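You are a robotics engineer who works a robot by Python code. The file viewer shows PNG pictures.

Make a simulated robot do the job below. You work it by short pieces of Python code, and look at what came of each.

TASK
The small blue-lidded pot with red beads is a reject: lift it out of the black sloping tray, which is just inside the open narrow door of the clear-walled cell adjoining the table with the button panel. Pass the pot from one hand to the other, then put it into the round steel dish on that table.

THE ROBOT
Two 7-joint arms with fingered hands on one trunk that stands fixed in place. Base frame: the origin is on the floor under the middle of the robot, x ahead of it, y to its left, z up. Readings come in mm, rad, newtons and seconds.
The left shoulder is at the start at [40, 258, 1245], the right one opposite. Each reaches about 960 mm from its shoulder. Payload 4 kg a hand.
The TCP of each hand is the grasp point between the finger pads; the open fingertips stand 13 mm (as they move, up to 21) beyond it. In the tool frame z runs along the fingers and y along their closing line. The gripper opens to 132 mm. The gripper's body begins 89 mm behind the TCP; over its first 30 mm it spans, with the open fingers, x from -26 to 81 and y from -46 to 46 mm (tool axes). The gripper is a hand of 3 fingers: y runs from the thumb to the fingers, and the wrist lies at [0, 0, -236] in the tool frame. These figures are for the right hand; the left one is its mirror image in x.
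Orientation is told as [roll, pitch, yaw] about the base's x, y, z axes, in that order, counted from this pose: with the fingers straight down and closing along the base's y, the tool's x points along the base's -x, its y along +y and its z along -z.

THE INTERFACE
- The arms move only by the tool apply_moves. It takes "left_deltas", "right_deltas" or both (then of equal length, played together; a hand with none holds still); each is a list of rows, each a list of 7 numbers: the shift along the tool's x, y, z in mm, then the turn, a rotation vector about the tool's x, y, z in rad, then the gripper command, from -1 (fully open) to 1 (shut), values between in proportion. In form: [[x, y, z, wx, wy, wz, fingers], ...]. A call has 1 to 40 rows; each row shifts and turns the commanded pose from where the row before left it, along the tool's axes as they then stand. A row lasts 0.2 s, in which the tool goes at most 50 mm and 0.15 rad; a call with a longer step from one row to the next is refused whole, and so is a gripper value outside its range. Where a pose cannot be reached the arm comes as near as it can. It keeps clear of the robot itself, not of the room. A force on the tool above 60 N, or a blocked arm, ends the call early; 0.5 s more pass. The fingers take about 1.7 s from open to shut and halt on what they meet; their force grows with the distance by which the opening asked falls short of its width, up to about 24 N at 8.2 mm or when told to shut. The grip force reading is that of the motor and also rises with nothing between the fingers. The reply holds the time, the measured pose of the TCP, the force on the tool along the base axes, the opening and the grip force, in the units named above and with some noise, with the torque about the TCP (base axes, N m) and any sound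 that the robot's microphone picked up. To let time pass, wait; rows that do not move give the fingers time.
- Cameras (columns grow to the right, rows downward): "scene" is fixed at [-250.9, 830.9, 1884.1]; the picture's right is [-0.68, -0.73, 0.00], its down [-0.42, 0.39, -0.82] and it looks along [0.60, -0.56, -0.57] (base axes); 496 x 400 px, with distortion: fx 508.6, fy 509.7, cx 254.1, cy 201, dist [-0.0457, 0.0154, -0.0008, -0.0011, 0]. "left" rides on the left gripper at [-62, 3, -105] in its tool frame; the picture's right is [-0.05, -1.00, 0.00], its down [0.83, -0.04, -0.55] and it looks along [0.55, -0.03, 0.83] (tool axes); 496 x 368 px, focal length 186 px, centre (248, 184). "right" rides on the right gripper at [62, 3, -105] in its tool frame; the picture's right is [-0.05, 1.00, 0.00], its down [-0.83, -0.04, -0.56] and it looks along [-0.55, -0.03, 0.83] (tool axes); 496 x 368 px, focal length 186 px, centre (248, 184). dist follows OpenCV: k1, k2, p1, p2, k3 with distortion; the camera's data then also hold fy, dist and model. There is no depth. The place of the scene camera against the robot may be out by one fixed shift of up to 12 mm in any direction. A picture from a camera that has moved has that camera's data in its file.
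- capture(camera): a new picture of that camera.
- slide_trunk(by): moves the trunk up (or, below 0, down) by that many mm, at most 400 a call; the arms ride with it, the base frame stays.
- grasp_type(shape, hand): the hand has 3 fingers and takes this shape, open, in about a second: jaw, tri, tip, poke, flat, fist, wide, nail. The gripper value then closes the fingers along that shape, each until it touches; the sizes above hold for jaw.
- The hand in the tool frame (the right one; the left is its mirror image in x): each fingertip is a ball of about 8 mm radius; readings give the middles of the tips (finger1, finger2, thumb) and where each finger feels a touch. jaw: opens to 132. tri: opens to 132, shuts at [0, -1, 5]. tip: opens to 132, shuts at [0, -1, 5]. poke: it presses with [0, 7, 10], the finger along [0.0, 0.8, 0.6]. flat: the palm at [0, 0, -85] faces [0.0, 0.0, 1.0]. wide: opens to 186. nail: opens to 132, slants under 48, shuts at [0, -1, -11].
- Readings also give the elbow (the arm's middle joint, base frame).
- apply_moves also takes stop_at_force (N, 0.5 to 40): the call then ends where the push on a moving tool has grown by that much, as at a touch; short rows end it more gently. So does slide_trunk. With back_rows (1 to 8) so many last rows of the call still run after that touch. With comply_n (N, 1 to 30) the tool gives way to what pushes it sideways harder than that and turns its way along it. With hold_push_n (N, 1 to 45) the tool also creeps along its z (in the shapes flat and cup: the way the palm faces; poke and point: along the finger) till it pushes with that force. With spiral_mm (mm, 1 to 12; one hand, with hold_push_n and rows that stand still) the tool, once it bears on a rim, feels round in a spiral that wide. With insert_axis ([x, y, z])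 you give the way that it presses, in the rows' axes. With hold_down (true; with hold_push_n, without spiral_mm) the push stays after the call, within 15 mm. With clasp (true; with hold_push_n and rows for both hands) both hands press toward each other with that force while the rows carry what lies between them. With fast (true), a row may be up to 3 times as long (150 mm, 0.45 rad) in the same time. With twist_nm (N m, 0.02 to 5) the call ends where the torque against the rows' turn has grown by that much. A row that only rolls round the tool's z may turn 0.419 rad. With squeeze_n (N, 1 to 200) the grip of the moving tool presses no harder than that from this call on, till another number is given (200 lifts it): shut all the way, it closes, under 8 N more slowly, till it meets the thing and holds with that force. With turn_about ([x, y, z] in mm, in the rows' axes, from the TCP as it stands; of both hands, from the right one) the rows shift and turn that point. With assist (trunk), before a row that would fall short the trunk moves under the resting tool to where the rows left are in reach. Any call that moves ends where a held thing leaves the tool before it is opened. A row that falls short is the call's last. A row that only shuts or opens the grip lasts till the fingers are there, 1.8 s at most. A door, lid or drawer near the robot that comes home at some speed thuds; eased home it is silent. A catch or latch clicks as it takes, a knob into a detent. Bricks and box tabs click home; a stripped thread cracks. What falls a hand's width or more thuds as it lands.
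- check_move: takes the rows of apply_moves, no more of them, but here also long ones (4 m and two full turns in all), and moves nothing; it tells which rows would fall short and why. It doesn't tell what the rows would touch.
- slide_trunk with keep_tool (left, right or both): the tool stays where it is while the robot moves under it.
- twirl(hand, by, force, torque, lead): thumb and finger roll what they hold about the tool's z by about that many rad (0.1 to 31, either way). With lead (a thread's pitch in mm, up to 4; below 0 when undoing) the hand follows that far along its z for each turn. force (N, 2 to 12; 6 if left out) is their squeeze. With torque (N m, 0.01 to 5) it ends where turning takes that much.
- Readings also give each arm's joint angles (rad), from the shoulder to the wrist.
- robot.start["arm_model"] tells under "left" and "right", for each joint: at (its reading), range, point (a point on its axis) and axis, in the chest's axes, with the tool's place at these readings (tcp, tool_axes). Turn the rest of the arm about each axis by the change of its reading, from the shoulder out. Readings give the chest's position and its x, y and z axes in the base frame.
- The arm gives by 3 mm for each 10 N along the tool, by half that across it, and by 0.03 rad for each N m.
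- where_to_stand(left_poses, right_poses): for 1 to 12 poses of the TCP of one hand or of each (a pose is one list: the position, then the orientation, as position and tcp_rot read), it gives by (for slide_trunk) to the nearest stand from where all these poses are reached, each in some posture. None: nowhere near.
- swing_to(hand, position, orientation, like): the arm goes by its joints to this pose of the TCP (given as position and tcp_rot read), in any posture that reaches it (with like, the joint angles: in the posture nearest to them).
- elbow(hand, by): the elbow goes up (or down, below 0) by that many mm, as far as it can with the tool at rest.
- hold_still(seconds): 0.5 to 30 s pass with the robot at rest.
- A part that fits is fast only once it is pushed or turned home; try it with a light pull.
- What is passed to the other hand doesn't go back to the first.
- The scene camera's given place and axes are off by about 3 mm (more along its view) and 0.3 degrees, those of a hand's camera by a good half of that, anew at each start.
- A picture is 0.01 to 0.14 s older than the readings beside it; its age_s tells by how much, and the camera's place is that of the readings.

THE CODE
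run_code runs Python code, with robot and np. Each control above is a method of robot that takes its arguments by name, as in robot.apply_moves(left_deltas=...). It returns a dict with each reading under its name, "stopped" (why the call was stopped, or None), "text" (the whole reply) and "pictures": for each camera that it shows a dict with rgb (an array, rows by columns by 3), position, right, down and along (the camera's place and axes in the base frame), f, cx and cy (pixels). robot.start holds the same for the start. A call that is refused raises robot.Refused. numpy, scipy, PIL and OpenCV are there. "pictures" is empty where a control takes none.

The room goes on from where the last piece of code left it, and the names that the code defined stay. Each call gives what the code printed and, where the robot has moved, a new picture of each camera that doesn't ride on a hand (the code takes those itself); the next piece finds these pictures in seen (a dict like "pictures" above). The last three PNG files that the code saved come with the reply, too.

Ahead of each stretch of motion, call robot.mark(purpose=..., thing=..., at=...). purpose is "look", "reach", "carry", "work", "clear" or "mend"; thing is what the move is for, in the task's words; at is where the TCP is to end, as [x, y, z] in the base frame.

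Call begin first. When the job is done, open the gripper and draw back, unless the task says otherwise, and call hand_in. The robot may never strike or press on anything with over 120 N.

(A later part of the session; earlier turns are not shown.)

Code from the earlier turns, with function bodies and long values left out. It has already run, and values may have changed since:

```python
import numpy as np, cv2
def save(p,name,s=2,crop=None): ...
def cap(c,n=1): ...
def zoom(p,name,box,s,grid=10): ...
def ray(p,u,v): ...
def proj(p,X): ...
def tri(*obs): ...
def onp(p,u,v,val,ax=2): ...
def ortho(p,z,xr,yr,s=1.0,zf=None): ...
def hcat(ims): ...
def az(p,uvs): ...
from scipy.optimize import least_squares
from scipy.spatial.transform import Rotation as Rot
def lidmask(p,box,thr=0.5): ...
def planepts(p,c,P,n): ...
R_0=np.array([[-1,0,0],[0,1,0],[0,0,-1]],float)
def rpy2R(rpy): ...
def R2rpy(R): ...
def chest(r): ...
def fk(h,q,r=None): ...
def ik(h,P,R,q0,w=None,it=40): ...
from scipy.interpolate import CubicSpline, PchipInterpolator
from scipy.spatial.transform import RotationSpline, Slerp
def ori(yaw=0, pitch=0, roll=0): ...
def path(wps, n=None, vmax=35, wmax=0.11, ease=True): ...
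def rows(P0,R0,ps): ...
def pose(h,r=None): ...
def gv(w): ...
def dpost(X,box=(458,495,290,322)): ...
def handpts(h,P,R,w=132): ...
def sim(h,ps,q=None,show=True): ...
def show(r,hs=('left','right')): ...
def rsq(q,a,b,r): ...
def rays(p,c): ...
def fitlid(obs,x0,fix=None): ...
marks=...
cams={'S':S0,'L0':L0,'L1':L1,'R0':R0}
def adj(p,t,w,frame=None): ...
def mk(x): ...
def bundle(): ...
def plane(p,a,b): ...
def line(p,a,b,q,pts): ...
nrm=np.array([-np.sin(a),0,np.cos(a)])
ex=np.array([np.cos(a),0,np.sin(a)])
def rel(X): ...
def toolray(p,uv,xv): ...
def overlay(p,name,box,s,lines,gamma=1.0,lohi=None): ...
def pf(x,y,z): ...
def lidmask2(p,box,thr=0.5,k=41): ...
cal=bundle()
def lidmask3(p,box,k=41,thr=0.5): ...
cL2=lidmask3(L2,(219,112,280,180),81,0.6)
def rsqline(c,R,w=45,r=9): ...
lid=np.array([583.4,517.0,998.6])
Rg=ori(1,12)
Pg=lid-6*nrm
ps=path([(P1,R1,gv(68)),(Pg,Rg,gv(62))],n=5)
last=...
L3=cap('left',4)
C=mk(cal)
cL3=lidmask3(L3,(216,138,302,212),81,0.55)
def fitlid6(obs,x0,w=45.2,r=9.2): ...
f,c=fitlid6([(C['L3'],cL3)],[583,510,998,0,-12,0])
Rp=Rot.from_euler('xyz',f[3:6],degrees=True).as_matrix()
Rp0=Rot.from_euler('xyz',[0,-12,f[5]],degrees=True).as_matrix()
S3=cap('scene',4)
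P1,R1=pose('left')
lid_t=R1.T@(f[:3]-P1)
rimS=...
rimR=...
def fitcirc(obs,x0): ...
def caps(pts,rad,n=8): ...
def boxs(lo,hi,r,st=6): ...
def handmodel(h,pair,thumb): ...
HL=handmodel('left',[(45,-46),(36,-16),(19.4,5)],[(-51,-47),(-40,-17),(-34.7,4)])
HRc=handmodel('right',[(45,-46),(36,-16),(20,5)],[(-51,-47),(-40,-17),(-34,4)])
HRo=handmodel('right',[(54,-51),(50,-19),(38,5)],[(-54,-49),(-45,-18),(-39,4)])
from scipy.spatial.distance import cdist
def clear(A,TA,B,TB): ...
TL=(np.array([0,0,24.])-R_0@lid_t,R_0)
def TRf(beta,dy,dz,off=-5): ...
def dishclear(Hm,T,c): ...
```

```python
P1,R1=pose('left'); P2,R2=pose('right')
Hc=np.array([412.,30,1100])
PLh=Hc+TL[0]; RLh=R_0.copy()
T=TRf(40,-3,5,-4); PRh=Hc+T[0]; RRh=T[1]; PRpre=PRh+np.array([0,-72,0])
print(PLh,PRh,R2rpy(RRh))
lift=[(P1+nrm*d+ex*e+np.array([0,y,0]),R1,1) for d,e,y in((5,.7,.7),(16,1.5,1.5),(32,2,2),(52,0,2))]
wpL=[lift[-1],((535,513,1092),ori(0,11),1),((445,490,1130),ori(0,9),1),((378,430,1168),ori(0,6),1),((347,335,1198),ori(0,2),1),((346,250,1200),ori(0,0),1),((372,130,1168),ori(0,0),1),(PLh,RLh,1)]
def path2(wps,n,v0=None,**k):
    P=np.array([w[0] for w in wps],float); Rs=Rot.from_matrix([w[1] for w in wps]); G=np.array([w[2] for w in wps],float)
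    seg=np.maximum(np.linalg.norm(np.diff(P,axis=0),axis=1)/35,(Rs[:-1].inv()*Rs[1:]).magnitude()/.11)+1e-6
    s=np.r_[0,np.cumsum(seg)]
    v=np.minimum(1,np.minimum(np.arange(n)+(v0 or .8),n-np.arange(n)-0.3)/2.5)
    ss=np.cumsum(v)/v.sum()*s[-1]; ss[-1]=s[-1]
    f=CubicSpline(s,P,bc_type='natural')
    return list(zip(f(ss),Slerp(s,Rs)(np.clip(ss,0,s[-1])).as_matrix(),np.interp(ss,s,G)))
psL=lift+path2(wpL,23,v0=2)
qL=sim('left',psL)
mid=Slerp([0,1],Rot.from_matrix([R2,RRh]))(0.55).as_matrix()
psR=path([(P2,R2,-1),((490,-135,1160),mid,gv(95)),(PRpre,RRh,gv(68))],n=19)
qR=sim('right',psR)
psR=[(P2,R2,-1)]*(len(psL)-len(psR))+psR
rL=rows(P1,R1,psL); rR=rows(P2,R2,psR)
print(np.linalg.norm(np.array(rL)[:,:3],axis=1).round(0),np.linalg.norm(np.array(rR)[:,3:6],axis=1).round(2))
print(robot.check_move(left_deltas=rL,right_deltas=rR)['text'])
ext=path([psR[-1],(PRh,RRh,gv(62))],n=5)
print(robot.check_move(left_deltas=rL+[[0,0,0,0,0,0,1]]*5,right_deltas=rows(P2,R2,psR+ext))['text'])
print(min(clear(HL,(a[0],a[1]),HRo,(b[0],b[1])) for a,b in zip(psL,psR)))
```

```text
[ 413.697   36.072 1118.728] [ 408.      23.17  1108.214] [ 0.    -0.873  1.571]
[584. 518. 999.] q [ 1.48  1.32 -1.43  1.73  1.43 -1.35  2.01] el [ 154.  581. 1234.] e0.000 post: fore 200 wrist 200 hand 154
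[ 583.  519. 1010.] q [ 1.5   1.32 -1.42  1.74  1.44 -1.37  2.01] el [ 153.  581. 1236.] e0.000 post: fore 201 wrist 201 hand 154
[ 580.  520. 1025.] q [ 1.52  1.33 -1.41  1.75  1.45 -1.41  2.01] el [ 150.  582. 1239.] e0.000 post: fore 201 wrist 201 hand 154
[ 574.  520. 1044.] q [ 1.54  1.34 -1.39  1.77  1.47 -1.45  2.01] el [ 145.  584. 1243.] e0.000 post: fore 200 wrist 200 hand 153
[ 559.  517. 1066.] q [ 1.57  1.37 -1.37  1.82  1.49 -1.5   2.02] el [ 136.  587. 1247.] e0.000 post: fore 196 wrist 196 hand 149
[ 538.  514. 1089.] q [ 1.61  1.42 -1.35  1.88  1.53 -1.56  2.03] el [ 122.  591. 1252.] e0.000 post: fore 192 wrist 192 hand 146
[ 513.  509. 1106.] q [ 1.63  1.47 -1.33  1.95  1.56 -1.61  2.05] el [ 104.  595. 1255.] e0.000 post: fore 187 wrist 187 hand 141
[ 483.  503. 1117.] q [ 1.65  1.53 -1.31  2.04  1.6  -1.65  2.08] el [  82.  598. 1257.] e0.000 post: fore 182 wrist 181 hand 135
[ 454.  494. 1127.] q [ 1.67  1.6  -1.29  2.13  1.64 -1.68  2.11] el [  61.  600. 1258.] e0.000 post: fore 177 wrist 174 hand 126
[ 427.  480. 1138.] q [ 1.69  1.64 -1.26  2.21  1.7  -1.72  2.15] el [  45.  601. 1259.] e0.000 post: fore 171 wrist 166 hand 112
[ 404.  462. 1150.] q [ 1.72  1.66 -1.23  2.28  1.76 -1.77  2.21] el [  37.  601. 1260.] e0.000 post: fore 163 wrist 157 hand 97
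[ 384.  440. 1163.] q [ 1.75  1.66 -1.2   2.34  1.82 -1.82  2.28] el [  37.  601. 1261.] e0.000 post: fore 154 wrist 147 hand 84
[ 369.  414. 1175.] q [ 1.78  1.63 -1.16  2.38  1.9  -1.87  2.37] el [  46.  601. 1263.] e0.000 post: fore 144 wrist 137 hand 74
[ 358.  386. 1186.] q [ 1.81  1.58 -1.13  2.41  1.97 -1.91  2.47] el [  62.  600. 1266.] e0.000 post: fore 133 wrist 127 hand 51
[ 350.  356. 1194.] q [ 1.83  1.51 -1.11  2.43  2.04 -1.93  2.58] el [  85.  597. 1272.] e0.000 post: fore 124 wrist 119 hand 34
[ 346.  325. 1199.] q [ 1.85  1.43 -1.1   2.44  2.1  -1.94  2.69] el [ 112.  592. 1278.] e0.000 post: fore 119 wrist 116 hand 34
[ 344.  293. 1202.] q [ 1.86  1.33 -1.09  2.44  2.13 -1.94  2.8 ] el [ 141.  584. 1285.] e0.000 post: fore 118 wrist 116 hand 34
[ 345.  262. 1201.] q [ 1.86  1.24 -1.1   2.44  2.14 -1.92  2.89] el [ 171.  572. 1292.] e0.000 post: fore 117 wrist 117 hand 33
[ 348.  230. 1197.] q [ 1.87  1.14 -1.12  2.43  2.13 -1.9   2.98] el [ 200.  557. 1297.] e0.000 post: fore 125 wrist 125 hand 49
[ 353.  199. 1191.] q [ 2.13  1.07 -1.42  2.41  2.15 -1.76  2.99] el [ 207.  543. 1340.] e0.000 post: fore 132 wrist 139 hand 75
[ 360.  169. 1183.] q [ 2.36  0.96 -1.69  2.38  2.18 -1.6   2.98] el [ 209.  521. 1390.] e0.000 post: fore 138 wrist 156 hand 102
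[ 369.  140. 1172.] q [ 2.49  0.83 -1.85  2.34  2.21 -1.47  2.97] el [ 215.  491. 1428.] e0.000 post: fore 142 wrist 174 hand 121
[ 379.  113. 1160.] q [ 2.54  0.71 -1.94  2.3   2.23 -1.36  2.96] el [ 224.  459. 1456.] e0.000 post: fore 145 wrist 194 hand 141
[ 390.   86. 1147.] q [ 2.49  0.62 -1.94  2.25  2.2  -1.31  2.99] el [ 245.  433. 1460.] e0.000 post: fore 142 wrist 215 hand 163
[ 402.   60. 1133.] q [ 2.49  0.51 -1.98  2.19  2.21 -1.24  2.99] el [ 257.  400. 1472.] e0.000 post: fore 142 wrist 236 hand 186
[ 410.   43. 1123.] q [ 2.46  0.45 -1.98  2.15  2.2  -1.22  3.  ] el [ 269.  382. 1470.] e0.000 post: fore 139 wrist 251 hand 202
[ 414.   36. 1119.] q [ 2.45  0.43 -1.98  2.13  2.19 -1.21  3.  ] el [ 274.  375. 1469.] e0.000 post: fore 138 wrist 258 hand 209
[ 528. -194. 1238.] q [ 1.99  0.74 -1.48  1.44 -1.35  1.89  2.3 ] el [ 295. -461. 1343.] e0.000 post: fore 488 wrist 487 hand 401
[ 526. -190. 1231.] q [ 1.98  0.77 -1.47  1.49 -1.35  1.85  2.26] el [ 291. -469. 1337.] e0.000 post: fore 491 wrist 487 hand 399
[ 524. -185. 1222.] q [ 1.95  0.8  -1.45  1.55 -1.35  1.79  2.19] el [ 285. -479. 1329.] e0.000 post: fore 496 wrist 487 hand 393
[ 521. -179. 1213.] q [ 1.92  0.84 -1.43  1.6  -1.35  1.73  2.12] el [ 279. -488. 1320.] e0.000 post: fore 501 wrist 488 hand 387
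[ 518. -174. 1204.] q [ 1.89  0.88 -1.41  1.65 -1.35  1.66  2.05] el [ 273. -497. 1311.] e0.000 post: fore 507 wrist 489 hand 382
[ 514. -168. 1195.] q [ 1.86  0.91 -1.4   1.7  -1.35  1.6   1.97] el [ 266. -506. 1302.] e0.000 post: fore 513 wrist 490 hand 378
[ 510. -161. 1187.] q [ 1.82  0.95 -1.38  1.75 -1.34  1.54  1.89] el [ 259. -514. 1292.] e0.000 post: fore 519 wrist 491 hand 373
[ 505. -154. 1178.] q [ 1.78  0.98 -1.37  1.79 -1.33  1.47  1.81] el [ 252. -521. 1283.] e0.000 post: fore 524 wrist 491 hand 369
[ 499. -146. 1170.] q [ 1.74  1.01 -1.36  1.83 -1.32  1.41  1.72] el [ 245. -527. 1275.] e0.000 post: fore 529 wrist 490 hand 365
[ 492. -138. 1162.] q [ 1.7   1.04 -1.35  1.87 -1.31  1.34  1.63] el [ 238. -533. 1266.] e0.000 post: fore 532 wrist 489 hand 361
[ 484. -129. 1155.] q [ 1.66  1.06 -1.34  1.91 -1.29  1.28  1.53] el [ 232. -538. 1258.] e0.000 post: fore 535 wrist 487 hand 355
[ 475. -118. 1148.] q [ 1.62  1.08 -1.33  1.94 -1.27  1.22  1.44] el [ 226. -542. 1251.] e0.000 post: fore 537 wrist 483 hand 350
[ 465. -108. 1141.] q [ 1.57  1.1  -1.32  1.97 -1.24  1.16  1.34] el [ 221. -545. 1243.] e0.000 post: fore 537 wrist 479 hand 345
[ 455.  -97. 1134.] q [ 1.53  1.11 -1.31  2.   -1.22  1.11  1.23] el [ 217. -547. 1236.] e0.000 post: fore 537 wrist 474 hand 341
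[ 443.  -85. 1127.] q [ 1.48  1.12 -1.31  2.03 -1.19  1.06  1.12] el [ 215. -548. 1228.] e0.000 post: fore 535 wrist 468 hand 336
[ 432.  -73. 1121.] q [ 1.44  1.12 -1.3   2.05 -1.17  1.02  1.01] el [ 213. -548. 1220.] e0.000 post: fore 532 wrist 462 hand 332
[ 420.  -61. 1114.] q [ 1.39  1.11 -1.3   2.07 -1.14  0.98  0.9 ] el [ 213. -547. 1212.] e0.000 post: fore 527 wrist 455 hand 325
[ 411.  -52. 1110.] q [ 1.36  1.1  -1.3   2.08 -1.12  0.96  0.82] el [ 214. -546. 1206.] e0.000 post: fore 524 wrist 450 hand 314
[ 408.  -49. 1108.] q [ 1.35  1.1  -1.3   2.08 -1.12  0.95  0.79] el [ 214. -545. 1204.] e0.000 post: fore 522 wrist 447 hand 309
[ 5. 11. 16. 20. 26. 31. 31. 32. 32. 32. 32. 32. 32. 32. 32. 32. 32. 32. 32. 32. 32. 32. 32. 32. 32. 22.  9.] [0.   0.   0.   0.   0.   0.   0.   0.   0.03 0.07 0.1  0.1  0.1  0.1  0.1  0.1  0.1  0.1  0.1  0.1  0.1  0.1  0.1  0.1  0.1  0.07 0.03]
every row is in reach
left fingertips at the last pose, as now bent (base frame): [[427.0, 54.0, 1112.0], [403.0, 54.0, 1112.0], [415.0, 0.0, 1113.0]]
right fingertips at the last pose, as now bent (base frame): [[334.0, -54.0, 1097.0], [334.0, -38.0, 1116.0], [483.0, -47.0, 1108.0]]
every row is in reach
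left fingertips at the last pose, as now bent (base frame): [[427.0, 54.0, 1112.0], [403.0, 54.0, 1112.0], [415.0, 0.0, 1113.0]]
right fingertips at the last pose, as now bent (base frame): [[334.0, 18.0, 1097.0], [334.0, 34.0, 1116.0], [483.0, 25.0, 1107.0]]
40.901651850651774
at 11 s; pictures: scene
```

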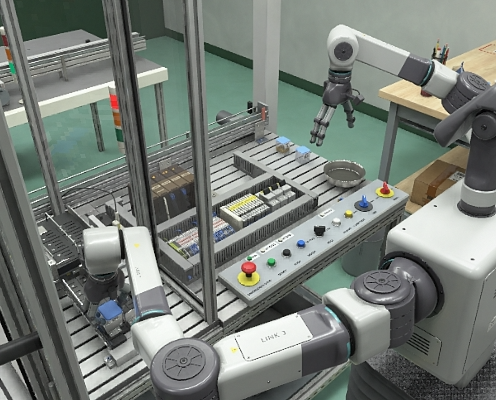

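```python
def simq(h,ps,q=None):
    q=np.array(last[h+'_joint angles']) if q is None else q; dm=1e9; em=0; de=1e9; Q=[]
    for P,R,g in ps:
        q,e=ik(h,P,R,q); _,_,pts,_=fk(h,q); em=max(em,e); Q.append(q)
        dm=min(dm,dpost(np.linspace(pts[3],pts[5],30))); de=min(de,dpost(pts[3]))
    return q,pts[3].round(0),round(dm),round(de),round(em,3),np.abs(Q).max(0).round(2)
def plan(Hc,yaw,back=65):
    Z=Rot.from_euler('z',yaw,degrees=True).as_matrix(); Hc=np.array(Hc,float)
    PLh=Hc+Z@TL[0]; RLh=Z@R_0; T=TRf(40,-3,5,-4); PRh=Hc+Z@T[0]; RRh=Z@T[1]; PRpre=PRh+Z@np.array([0,-back,0])
    wpL=[lift[-1],((535,513,1092),ori(0,11),1),((445,490,1130),ori(0,9),1),((378,430,1168),ori(0,6),1),((347,335,1198),ori(yaw*.2,2),1),((346,250,1200),ori(yaw*.5,0),1),((374,140,1170),ori(yaw*.85,0),1),(PLh,RLh,1)]
    psL=lift+path2(wpL,23,v0=2)
    mid=Slerp([0,1],Rot.from_matrix([R2,RRh]))(0.55).as_matrix()
    psR=path([(P2,R2,-1),((P2+PRpre)/2+[8,-5,-8],mid,gv(95)),(PRpre,RRh,gv(68))],n=18)
    psR=[(P2,R2,-1)]*(len(psL)-len(psR))+psR
    return psL,psR,(PRh,RRh),Z
for Hc_,yaw in(((412,30,1100),0),((425,40,1100),-10),((440,40,1100),-15),((450,40,1100),-20),((470,20,1100),-22),((440,60,1090),-18)):
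    psL,psR,TRh,Z=plan(Hc_,yaw)
    print(Hc_,yaw,'\n L',simq('left',psL),'\n R',simq('right',psR+path([psR[-1],(*TRh,0)],n=4)))
```

```text
(412, 30, 1100) 0 
 L (array([ 2.462,  0.419, -1.997,  2.126,  2.202, -1.2  ,  2.993]), array([ 272.,  373., 1473.]), 118, 193, np.float64(0.0), array([2.48, 1.66, 2.  , 2.44, 2.21, 1.94, 3.  ])) 
 R (array([ 1.41 ,  0.89 , -1.342,  2.031, -1.25 ,  0.9  ,  0.98 ]), array([ 271., -501., 1199.]), 451, 765, np.float64(0.0), array([2.  , 1.1 , 1.49, 2.08, 1.35, 1.91, 2.32]))
(425, 40, 1100) -10 
 L (array([ 1.826,  0.567, -1.435,  2.129,  1.813, -1.686,  2.982]), array([ 337.,  416., 1305.]), 87, 153, np.float64(0.0), array([1.89, 1.66, 1.44, 2.44, 2.14, 1.94, 2.99])) 
 R (array([ 1.468,  0.878, -1.377,  2.072, -1.425,  0.822,  1.273]), array([ 277., -498., 1211.]), 440, 765, np.float64(0.0), array([2.  , 1.1 , 1.49, 2.16, 1.42, 1.91, 2.32]))
(440, 40, 1100) -15 
 L (array([ 1.745,  0.545, -1.368,  2.082,  1.761, -1.75 ,  2.871]), array([ 344.,  410., 1283.]), 79, 144, np.float64(0.0), array([1.86, 1.66, 1.43, 2.44, 2.14, 1.94, 2.93])) 
 R (array([ 1.495,  0.87 , -1.39 ,  2.07 , -1.505,  0.805,  1.402]), array([ 280., -496., 1217.]), 436, 765, np.float64(0.0), array([2.  , 1.1 , 1.49, 2.17, 1.5 , 1.91, 2.32]))
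(450, 40, 1100) -20 
 L (array([ 1.739,  0.535, -1.368,  2.049,  1.749, -1.755,  2.76 ]), array([ 346.,  407., 1281.]), 74, 141, np.float64(0.0), array([1.86, 1.66, 1.43, 2.44, 2.14, 1.94, 2.85])) 
 R (array([ 1.526,  0.862, -1.404,  2.081, -1.599,  0.797,  1.554]), array([ 283., -494., 1224.]), 432, 765, np.float64(0.0), array([2.  , 1.09, 1.49, 2.2 , 1.6 , 1.91, 2.32]))
(470, 20, 1100) -22 
 L (array([ 1.741,  0.461, -1.38 ,  1.95 ,  1.727, -1.754,  2.697]), array([ 355.,  384., 1282.]), 68, 120, np.float64(0.0), array([1.86, 1.66, 1.43, 2.44, 2.14, 1.94, 2.82])) 
 R (array([ 1.522,  0.903, -1.403,  2.055, -1.568,  0.791,  1.509]), array([ 272., -504., 1224.]), 447, 765, np.float64(0.0), array([2.  , 1.12, 1.49, 2.17, 1.57, 1.91, 2.32]))
(440, 60, 1090) -18 
 L (array([ 1.722,  0.604, -1.37 ,  2.121,  1.743, -1.745,  2.794]), array([ 335.,  428., 1275.]), 78, 162, np.float64(0.0), array([1.86, 1.66, 1.43, 2.44, 2.14, 1.94, 2.87])) 
 R (array([ 1.511,  0.809, -1.415,  2.073, -1.631,  0.789,  1.566]), array([ 294., -480., 1218.]), 415, 765, np.float64(0.0), array([2.  , 1.05, 1.49, 2.2 , 1.63, 1.91, 2.32]))
at 11 s; pictures: none, as the robot has not moved
```

```python
Hc=np.array([427.,40,1100])
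psL,psR,TRh,Z=plan(Hc,-12)
rL=rows(P1,R1,psL); rR=rows(P2,R2,psR)
print(simq('left',psL),simq('right',psR),min(clear(HL,(a[0],a[1]),HRo,(b[0],b[1])) for a,b in zip(psL,psR)))
ck=robot.check_move(left_deltas=rL,right_deltas=rR)['text']; print(ck)
assert ck.startswith('every row')
robot.mark(purpose='carry',thing='small blue-lidded pot with red beads',at=[float(x) for x in psL[-1][0]])
last=robot.apply_moves(left_deltas=rL,right_deltas=rR); print(last['text'])
L4=cap('left',4); R4=cap('right',4); S4=cap('scene',4)
zoom(L4,'a.png',(0,0,496,368),2.4,20); zoom(R4,'b.png',(0,0,496,368),2.4,20); zoom(S4,'c.png',(220,130,400,300),6,10)
```

```text
(array([ 1.75 ,  0.556, -1.365,  2.123,  1.774, -1.745,  2.954]), array([ 342.,  413., 1284.]), 84, 148, np.float64(0.0), array([1.86, 1.66, 1.43, 2.44, 2.14, 1.94, 2.98])) (array([ 1.422,  1.099, -1.344,  2.178, -1.335,  0.819,  1.159]), array([ 218., -545., 1215.]), 487, 765, np.float64(0.0), array([2.  , 1.11, 1.49, 2.18, 1.38, 1.91, 2.32])) 34.82063212178174
every row is in reach
left fingertips at the last pose, as now bent (base frame): [[447.0, 61.0, 1112.0], [423.0, 66.0, 1112.0], [424.0, 11.0, 1113.0]]
right fingertips at the last pose, as now bent (base frame): [[335.0, -19.0, 1097.0], [338.0, -4.0, 1116.0], [482.0, -43.0, 1107.0]]
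t: 17.5
left_position: [431.5, 45.3, 1118.6]
left_tcp_rot: [0.003, -0.002, -0.207]
left_contact_force: [0.3, -0.3, 0.0]
left_ft_torque: [-0.02, 0.01, 0.04]
left_grip_width: 37.3
left_finger_force: 11.7
left_shape: jaw
left_fingertips: [[-11.5, 17.5, 4.6], [12.2, 18.3, 4.6], [-0.7, -34.7, 4.3]]
left_touch: [[-12.4, 12.1, 5.5], [10.9, 11.9, 5.6], [-0.1, -30.3, 3.3]]
left_joint angles: [1.969, 0.572, -1.569, 2.131, 1.878, -1.58, 2.922]
left_elbow: [324.9, 416.1, 1343.7]
right_position: [407.4, -29.1, 1110.0]
right_tcp_rot: [-0.003, -0.872, 1.364]
right_contact_force: [-0.1, 0.2, 0.4]
right_ft_torque: [0.0, 0.0, -0.01]
right_grip_width: 67.0
right_finger_force: 0.0
right_shape: jaw
right_fingertips: [[11.3, 41.9, 5.2], [-12.0, 42.2, 4.6], [0.1, -43.2, 4.4]]
right_joint angles: [1.463, 1.098, -1.377, 2.189, -1.339, 0.808, 1.178]
right_elbow: [218.2, -546.7, 1222.1]
left joints allow a turn about the tool's z of: [5.934, -0.698]
right joints allow a turn about the tool's z of: [1.92, -4.189]
trunk travel left (down, up): [-280.0, 182.0]
chest position: [3.2, -0.3, 1254.5]
chest axes: [[0.9961, 0.0, -0.0887], [0.0, 1.0, 0.0006], [0.0887, -0.0006, 0.9961]]
at 18 s; pictures: scene, a.png, b.png, c.png
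```

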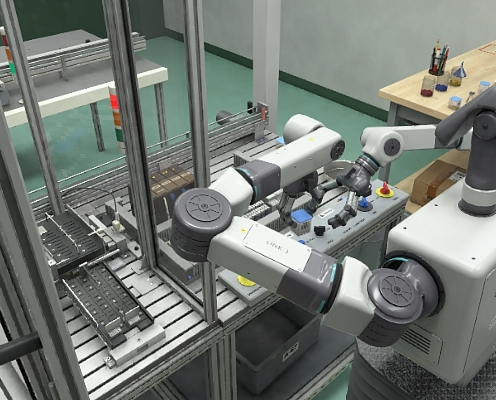

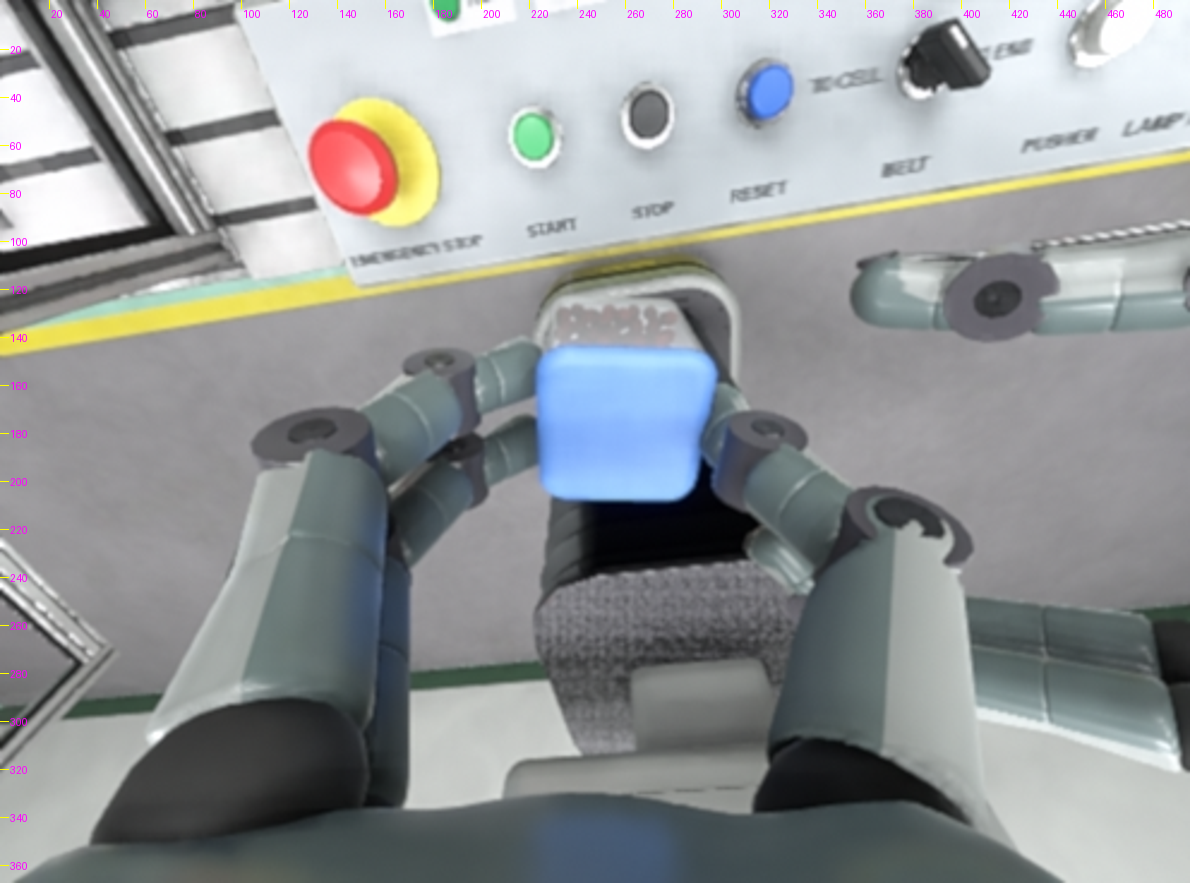

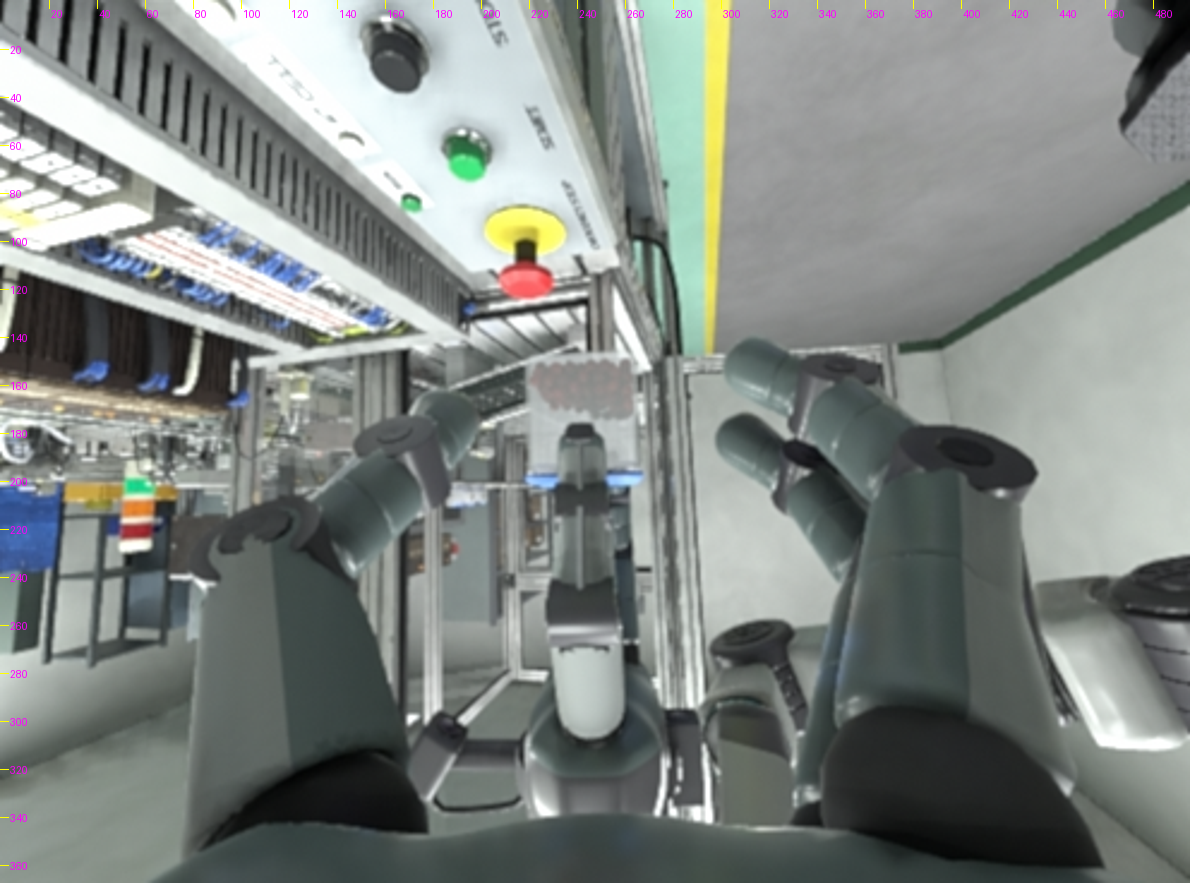

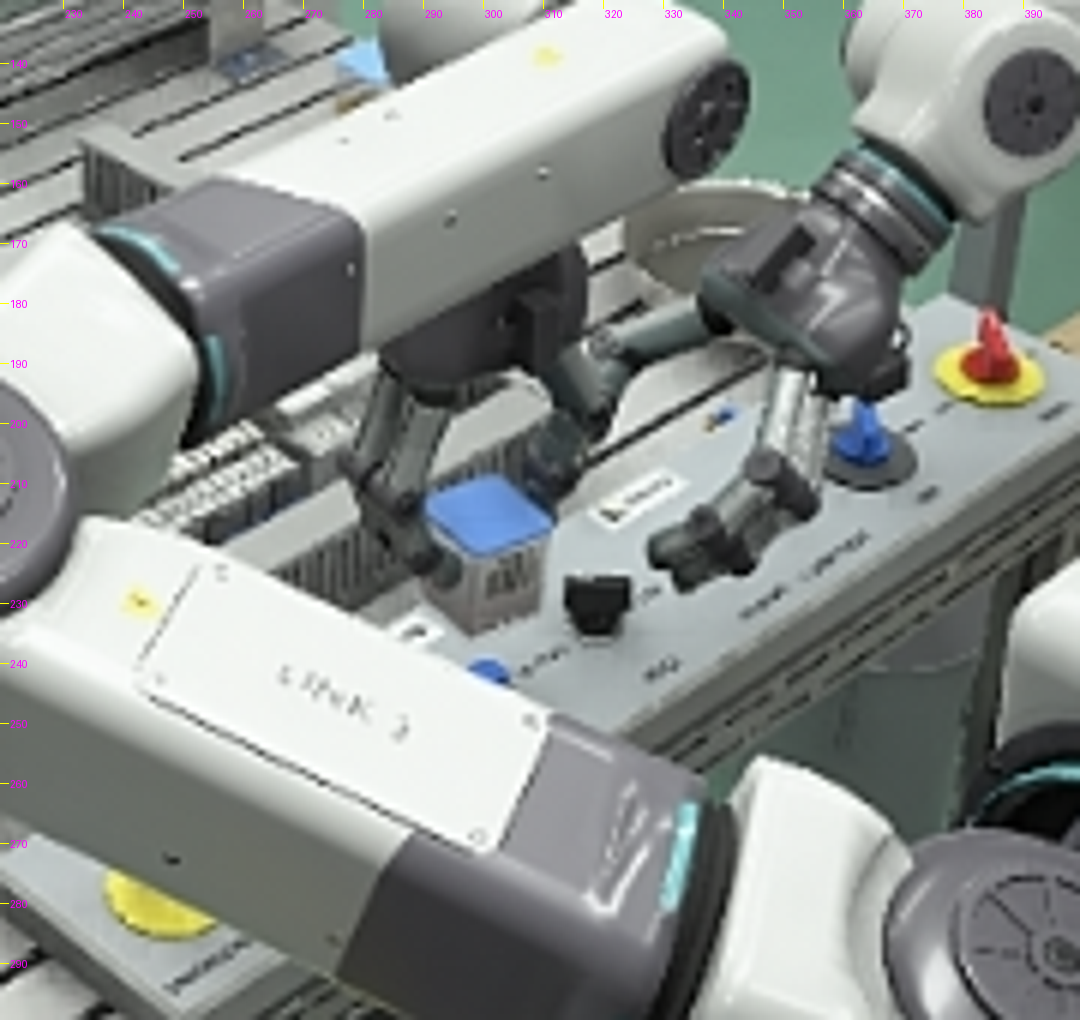

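```python
cams.update(L4=L4,R4=R4,S4=S4)
marks[0]+= [('L4',222.5,57),('R4',194.5,66)]
marks[1]+= [('L4',320.7,37.5)]
marks[2]+= [('L4',146.5,69),('R4',219,118)]
cal=bundle(); C=mk(cal)
cL4=lidmask3(L4,(216,138,304,214),81,0.5)
f4,c=fitlid6([(C['L4'],cL4)],[430,40,1124,0,0,-12]); print(f4,c)
Rp=Rot.from_euler('xyz',f4[3:6],degrees=True).as_matrix()
def potlines(c,Rp,H=48): return [(rsqline(c,Rp),'red'),(rsqline(c-H*Rp[:,2],Rp,42,6),'yellow')]
overlay(C['R4'],'a.png',(190,125,300,245),9,potlines(f4[:3],Rp))
overlay(C['S4'],'b.png',(275,195,325,245),16,potlines(f4[:3],Rp))
PL,RL=pose('left'); PR,RR=pose('right'); print(RL.T@(f4[:3]-PL))
```

```text
[ 0.017 -5.368 -2.219 -0.003  0.001  0.002  0.805  0.093  2.632 -0.001  0.001 -0.     1.058  0.621 -0.166  0.     0.002  0.001] 18.584232216309992
[[ 499.3   66.8  939.7]
 [ 499.7  -52.5  940.8]
 [ 500.1  151.   974.1]
 [ 499.9 -275.2  938.5]
 [ 521.9  483.8  925.8]
 [ 527.5  562.4  919.1]
 [ 638.3  529.8  960.2]
 [ 639.3  476.2  960.9]
 [ 640.   444.9  961.4]
 [ 574.4  442.9  946. ]
 [ 672.7  360.2  932. ]
 [ 536.4  468.   935.6]
 [ 536.6  506.1  930. ]
 [ 611.3  268.7  929.3]
 [ 602.2  477.4  952.7]]
[ 0.2  0.4 -0.4  0.4  0.1  0.2  0.5 -0.5  0.1  0.2 -0.2 -0.2 -1.4  0.5  0.2  0.1  0.6 -0.4  0.  -0.5 -0.2  0.1  0.4  0.5  0.1  0.3 -0.4 -0.6  0.1  0.   0.
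  0.  -0.  -0.1 -0.1  0.4  0.3  0.1 -0.1 -0.4  0.5 -0.  -0.  -0.1 -0.2 -0.   0.3 -0.1  0.4  0.  -0.5 -0.1  0.   0.1  0.7 -0.3 -0.5  0.2  0.1  0.1  0.5 -0.3
 -0.4  0.2 -0.1 -0.   0.3  0.  -0.3 -0.  -0.3  0.6  0.2  0.  -0.4 -0.6  0.2  0.1 -0.2  0.   0.3  0.8 -0.5  0.6  0.5 -1.4 -0.8 -0.3  0.1 -0.  -0.2 -1.   0.6
 -0.1 -0.5  0.1]
[ 429.1   38.7 1123.     0.9    1.8  -11. ] 2.5
[ 0.983 -6.939 -4.423]
at 18 s; pictures: a.png, b.png
```

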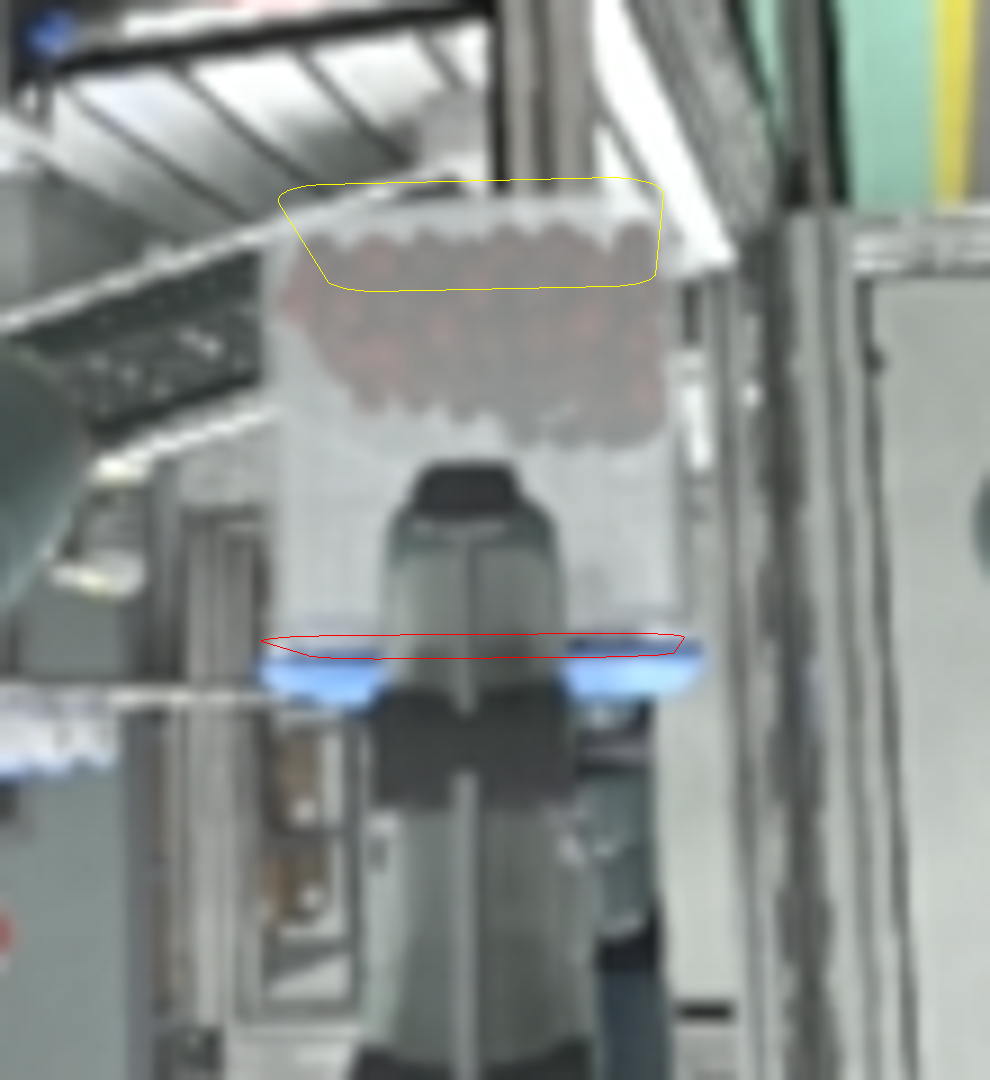

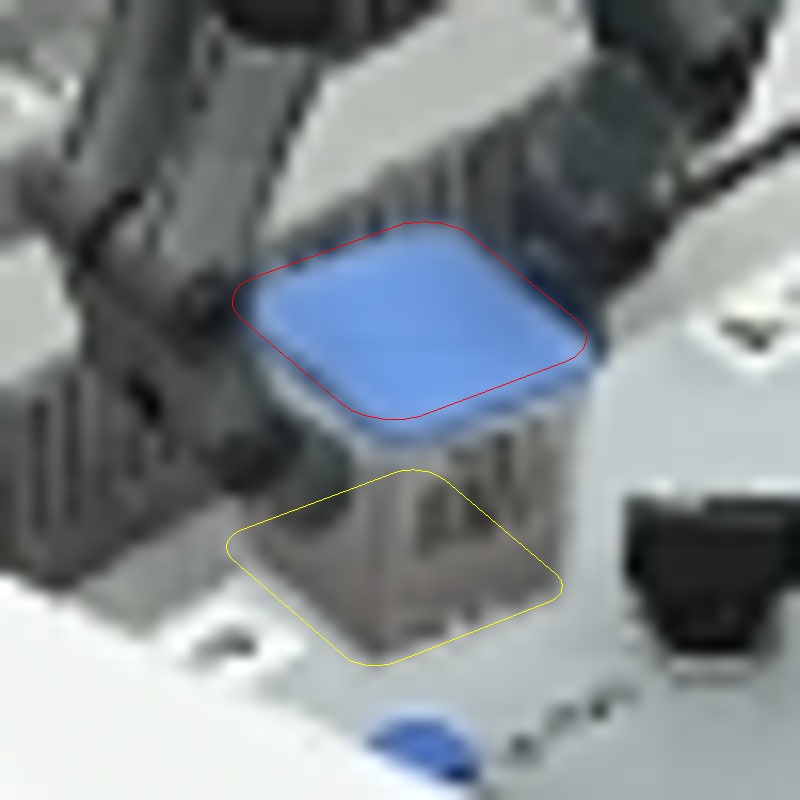

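```python
print('left thumb tip in R4',proj(C['R4'],PL+RL@[-0.7,-34.7,4.3]),'right thumb tip in L4',proj(C['L4'],PR+RR@[0.1,-43.2,4.4]))
HL=handmodel('left',[(45.7,-47),(35,-15),(18,5)],[(-54,-47),(-39.5,-17),(-34.7,4)])
pc=np.array([428.5,38.8,1102.]); Z=Rot.from_euler('z',-11.5,degrees=True).as_matrix()
T=TRf(40,-3,5.5,-4); PRh=pc+Z@T[0]; RRh=Z@T[1]
print(PRh,'clear',clear(HL,(PL,RL),HRo,(PRh,RRh)),clear(HL,(PL,RL),HRc,(PRh,RRh)))
psa=path([(PR,RR,gv(68)),(PRh,RRh,gv(64))],n=6)
rr=rows(PR,RR,psa); print(robot.check_move(right_deltas=rr)['text'])
robot.mark(purpose='reach',thing='small blue-lidded pot with red beads, in the left hand',at=[float(x) for x in PRh])
last=robot.apply_moves(right_deltas=rr,stop_at_force=4); show(last)
L5=cap('left',3); R5=cap('right',3)
zoom(L5,'a.png',(96,40,496,340),3,20); zoom(R5,'b.png',(60,68,440,368),3,20)
```

```text
left thumb tip in R4 [[238.892 185.23 ]] right thumb tip in L4 [[376.71  119.331]]
[ 423.219   32.904 1110.714] clear 6.729136643322663 6.288871902694739
every row is in reach
right fingertips at the last pose, as now bent (base frame): [[382.0, 36.0, 1098.0], [385.0, 51.0, 1117.0], [467.0, 26.0, 1108.0]]
stopped None t 20.4
  left position [431.7, 45.6, 1118.5]
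  left tcp_rot [0.003, 0.0, -0.207]
  left contact_force [0.1, -0.2, -0.2]
  left grip_width 37.3
  left finger_force 12.1
  left fingertips [[-11.5, 17.5, 4.6], [12.2, 18.3, 4.6], [-0.7, -34.7, 4.3]]
  left joint angles [1.969, 0.572, -1.569, 2.131, 1.878, -1.58, 2.922]
  left elbow [324.9, 416.1, 1343.7]
  right position [423.4, 31.1, 1109.9]
  right tcp_rot [0.002, -0.871, 1.367]
  right contact_force [-0.2, 0.3, -0.7]
  right grip_width 65.4
  right finger_force 0.0
  right fingertips [[12.4, 40.4, 5.3], [-12.3, 39.8, 5.0], [0.4, -42.2, 4.7]]
  right joint angles [1.506, 0.883, -1.4, 2.086, -1.443, 0.81, 1.326]
  right elbow [274.2, -502.4, 1219.4]
left_touch [[-11.7, 12.2, 5.1], [10.7, 12.1, 5.2], [0.0, -29.9, 3.5]]
at 20 s; pictures: scene, a.png, b.png
```

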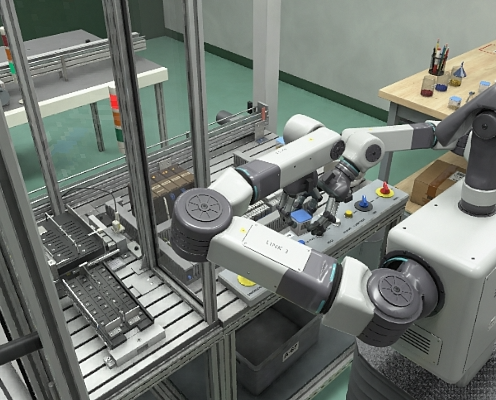

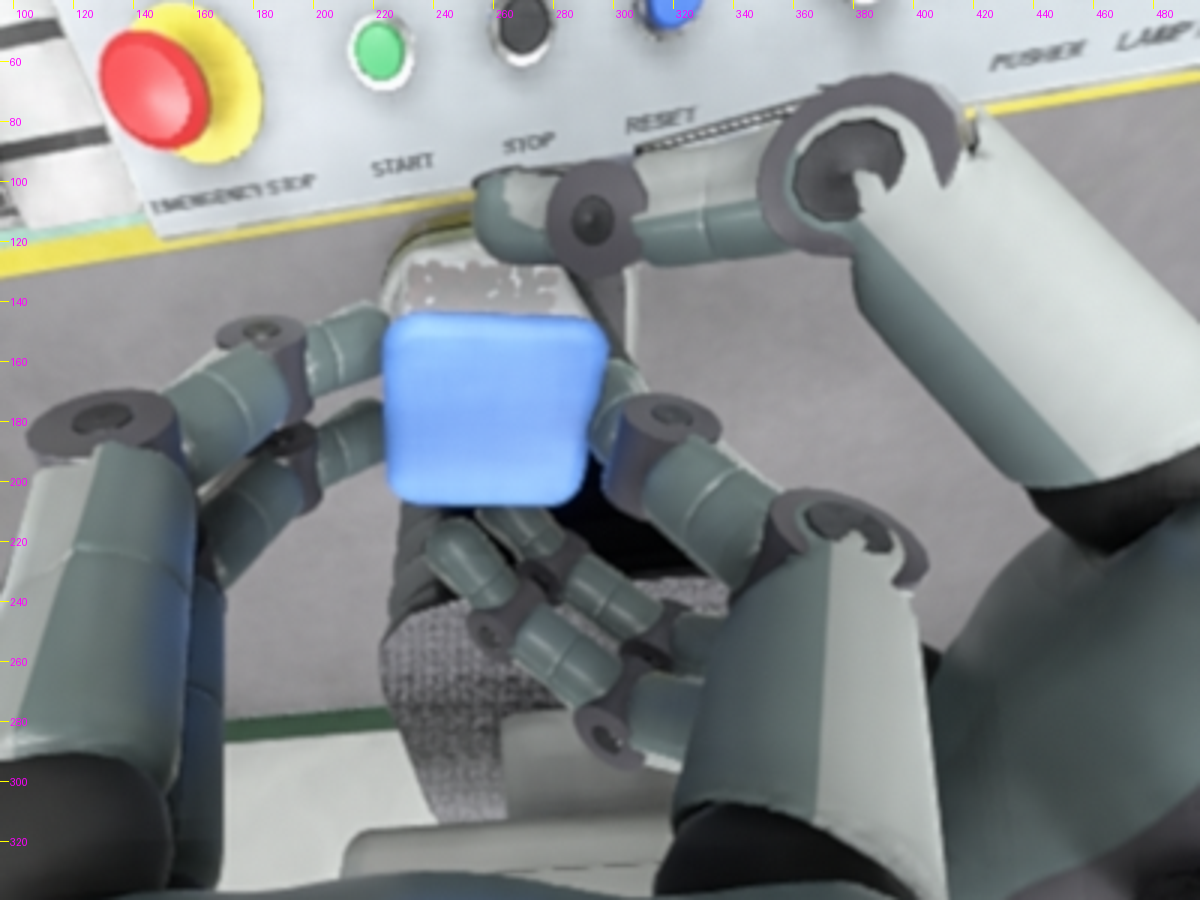

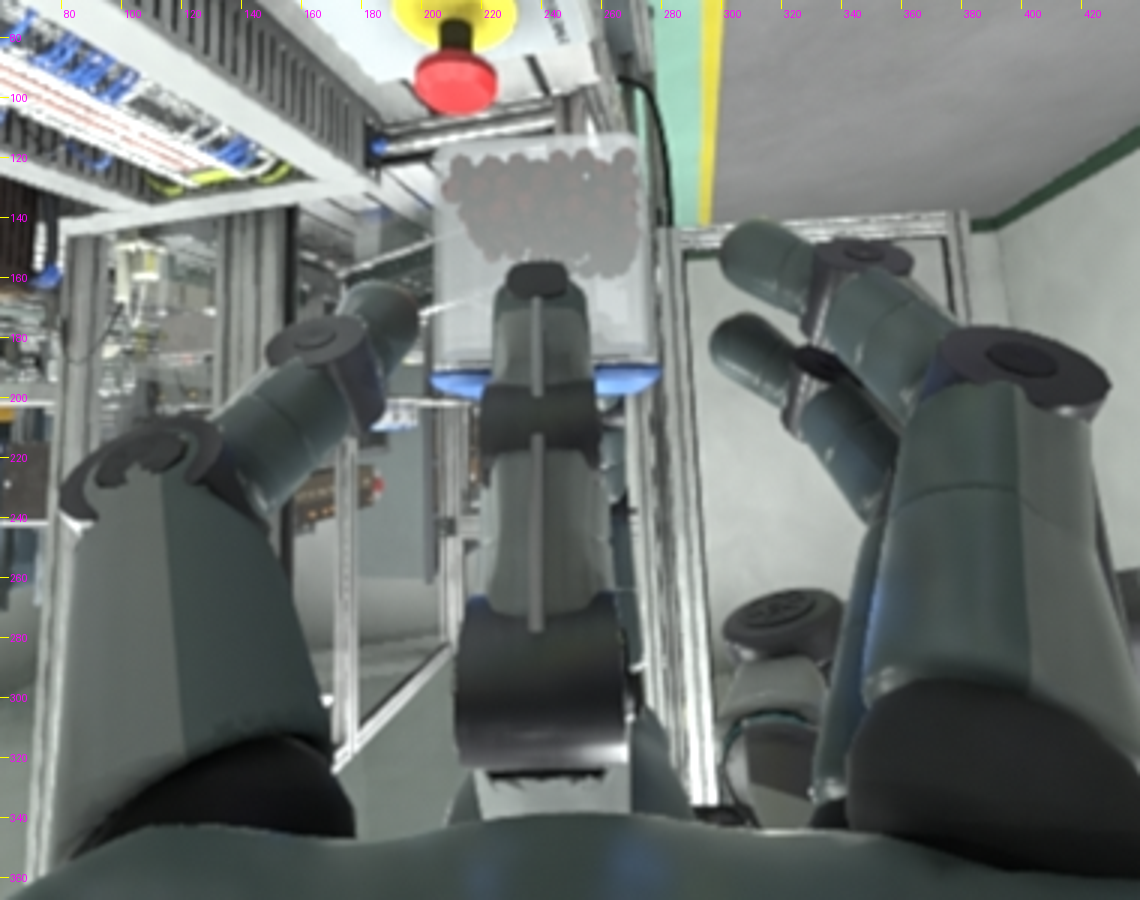

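```python
PR,RR=pose('right')
d=RR.T@(PRh-PR); print(d)
last=robot.apply_moves(right_deltas=[[*map(float,d*0.9),0,0,0,gv(56)],[0,0,0,0,0,0,1]],squeeze_n=12); print(last['text'])
L6=cap('left',3); R6=cap('right',3)
zoom(L6,'a.png',(96,40,496,340),3,20); zoom(R6,'b.png',(60,68,440,368),3,20)
```

```text
[-1.737  0.541  0.8  ]
t: 22.5
left_position: [431.6, 45.4, 1118.6]
left_tcp_rot: [0.003, 0.0, -0.207]
left_contact_force: [-0.6, 0.2, -0.4]
left_ft_torque: [0.0, -0.01, 0.0]
left_grip_width: 37.3
left_finger_force: 12.2
left_shape: jaw
left_fingertips: [[-11.5, 17.5, 4.6], [12.2, 18.3, 4.6], [-0.7, -34.7, 4.3]]
left_touch: [[-12.3, 12.4, 5.3], [11.8, 11.5, 5.0], [0.3, -29.9, 2.9]]
left_joint angles: [1.969, 0.572, -1.569, 2.131, 1.878, -1.58, 2.922]
left_elbow: [324.9, 416.1, 1343.7]
right_position: [423.4, 32.3, 1112.0]
right_tcp_rot: [-0.002, -0.87, 1.368]
right_contact_force: [0.9, -0.9, 1.1]
right_ft_torque: [0.06, 0.01, 0.02]
right_grip_width: 40.4
right_finger_force: 11.3
right_shape: jaw
right_fingertips: [[12.3, 23.1, 5.3], [-12.2, 23.4, 4.9], [-0.1, -34.2, 3.7]]
right_touch: [[12.2, 16.5, 5.0], [-11.1, 16.5, 5.0], [0.4, -27.4, 3.4]]
right_joint angles: [1.508, 0.878, -1.4, 2.084, -1.449, 0.812, 1.333]
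right_elbow: [277.2, -502.4, 1221.1]
right joints allow a turn about the tool's z of: [1.745, -4.189]
trunk travel left (down, up): [-280.0, 182.0]
chest position: [3.5, -0.1, 1254.5]
chest axes: [[0.996, 0.0, -0.089], [0.0, 1.0, 0.0004], [0.089, -0.0004, 0.996]]
at 22 s; pictures: scene, a.png, b.png
```

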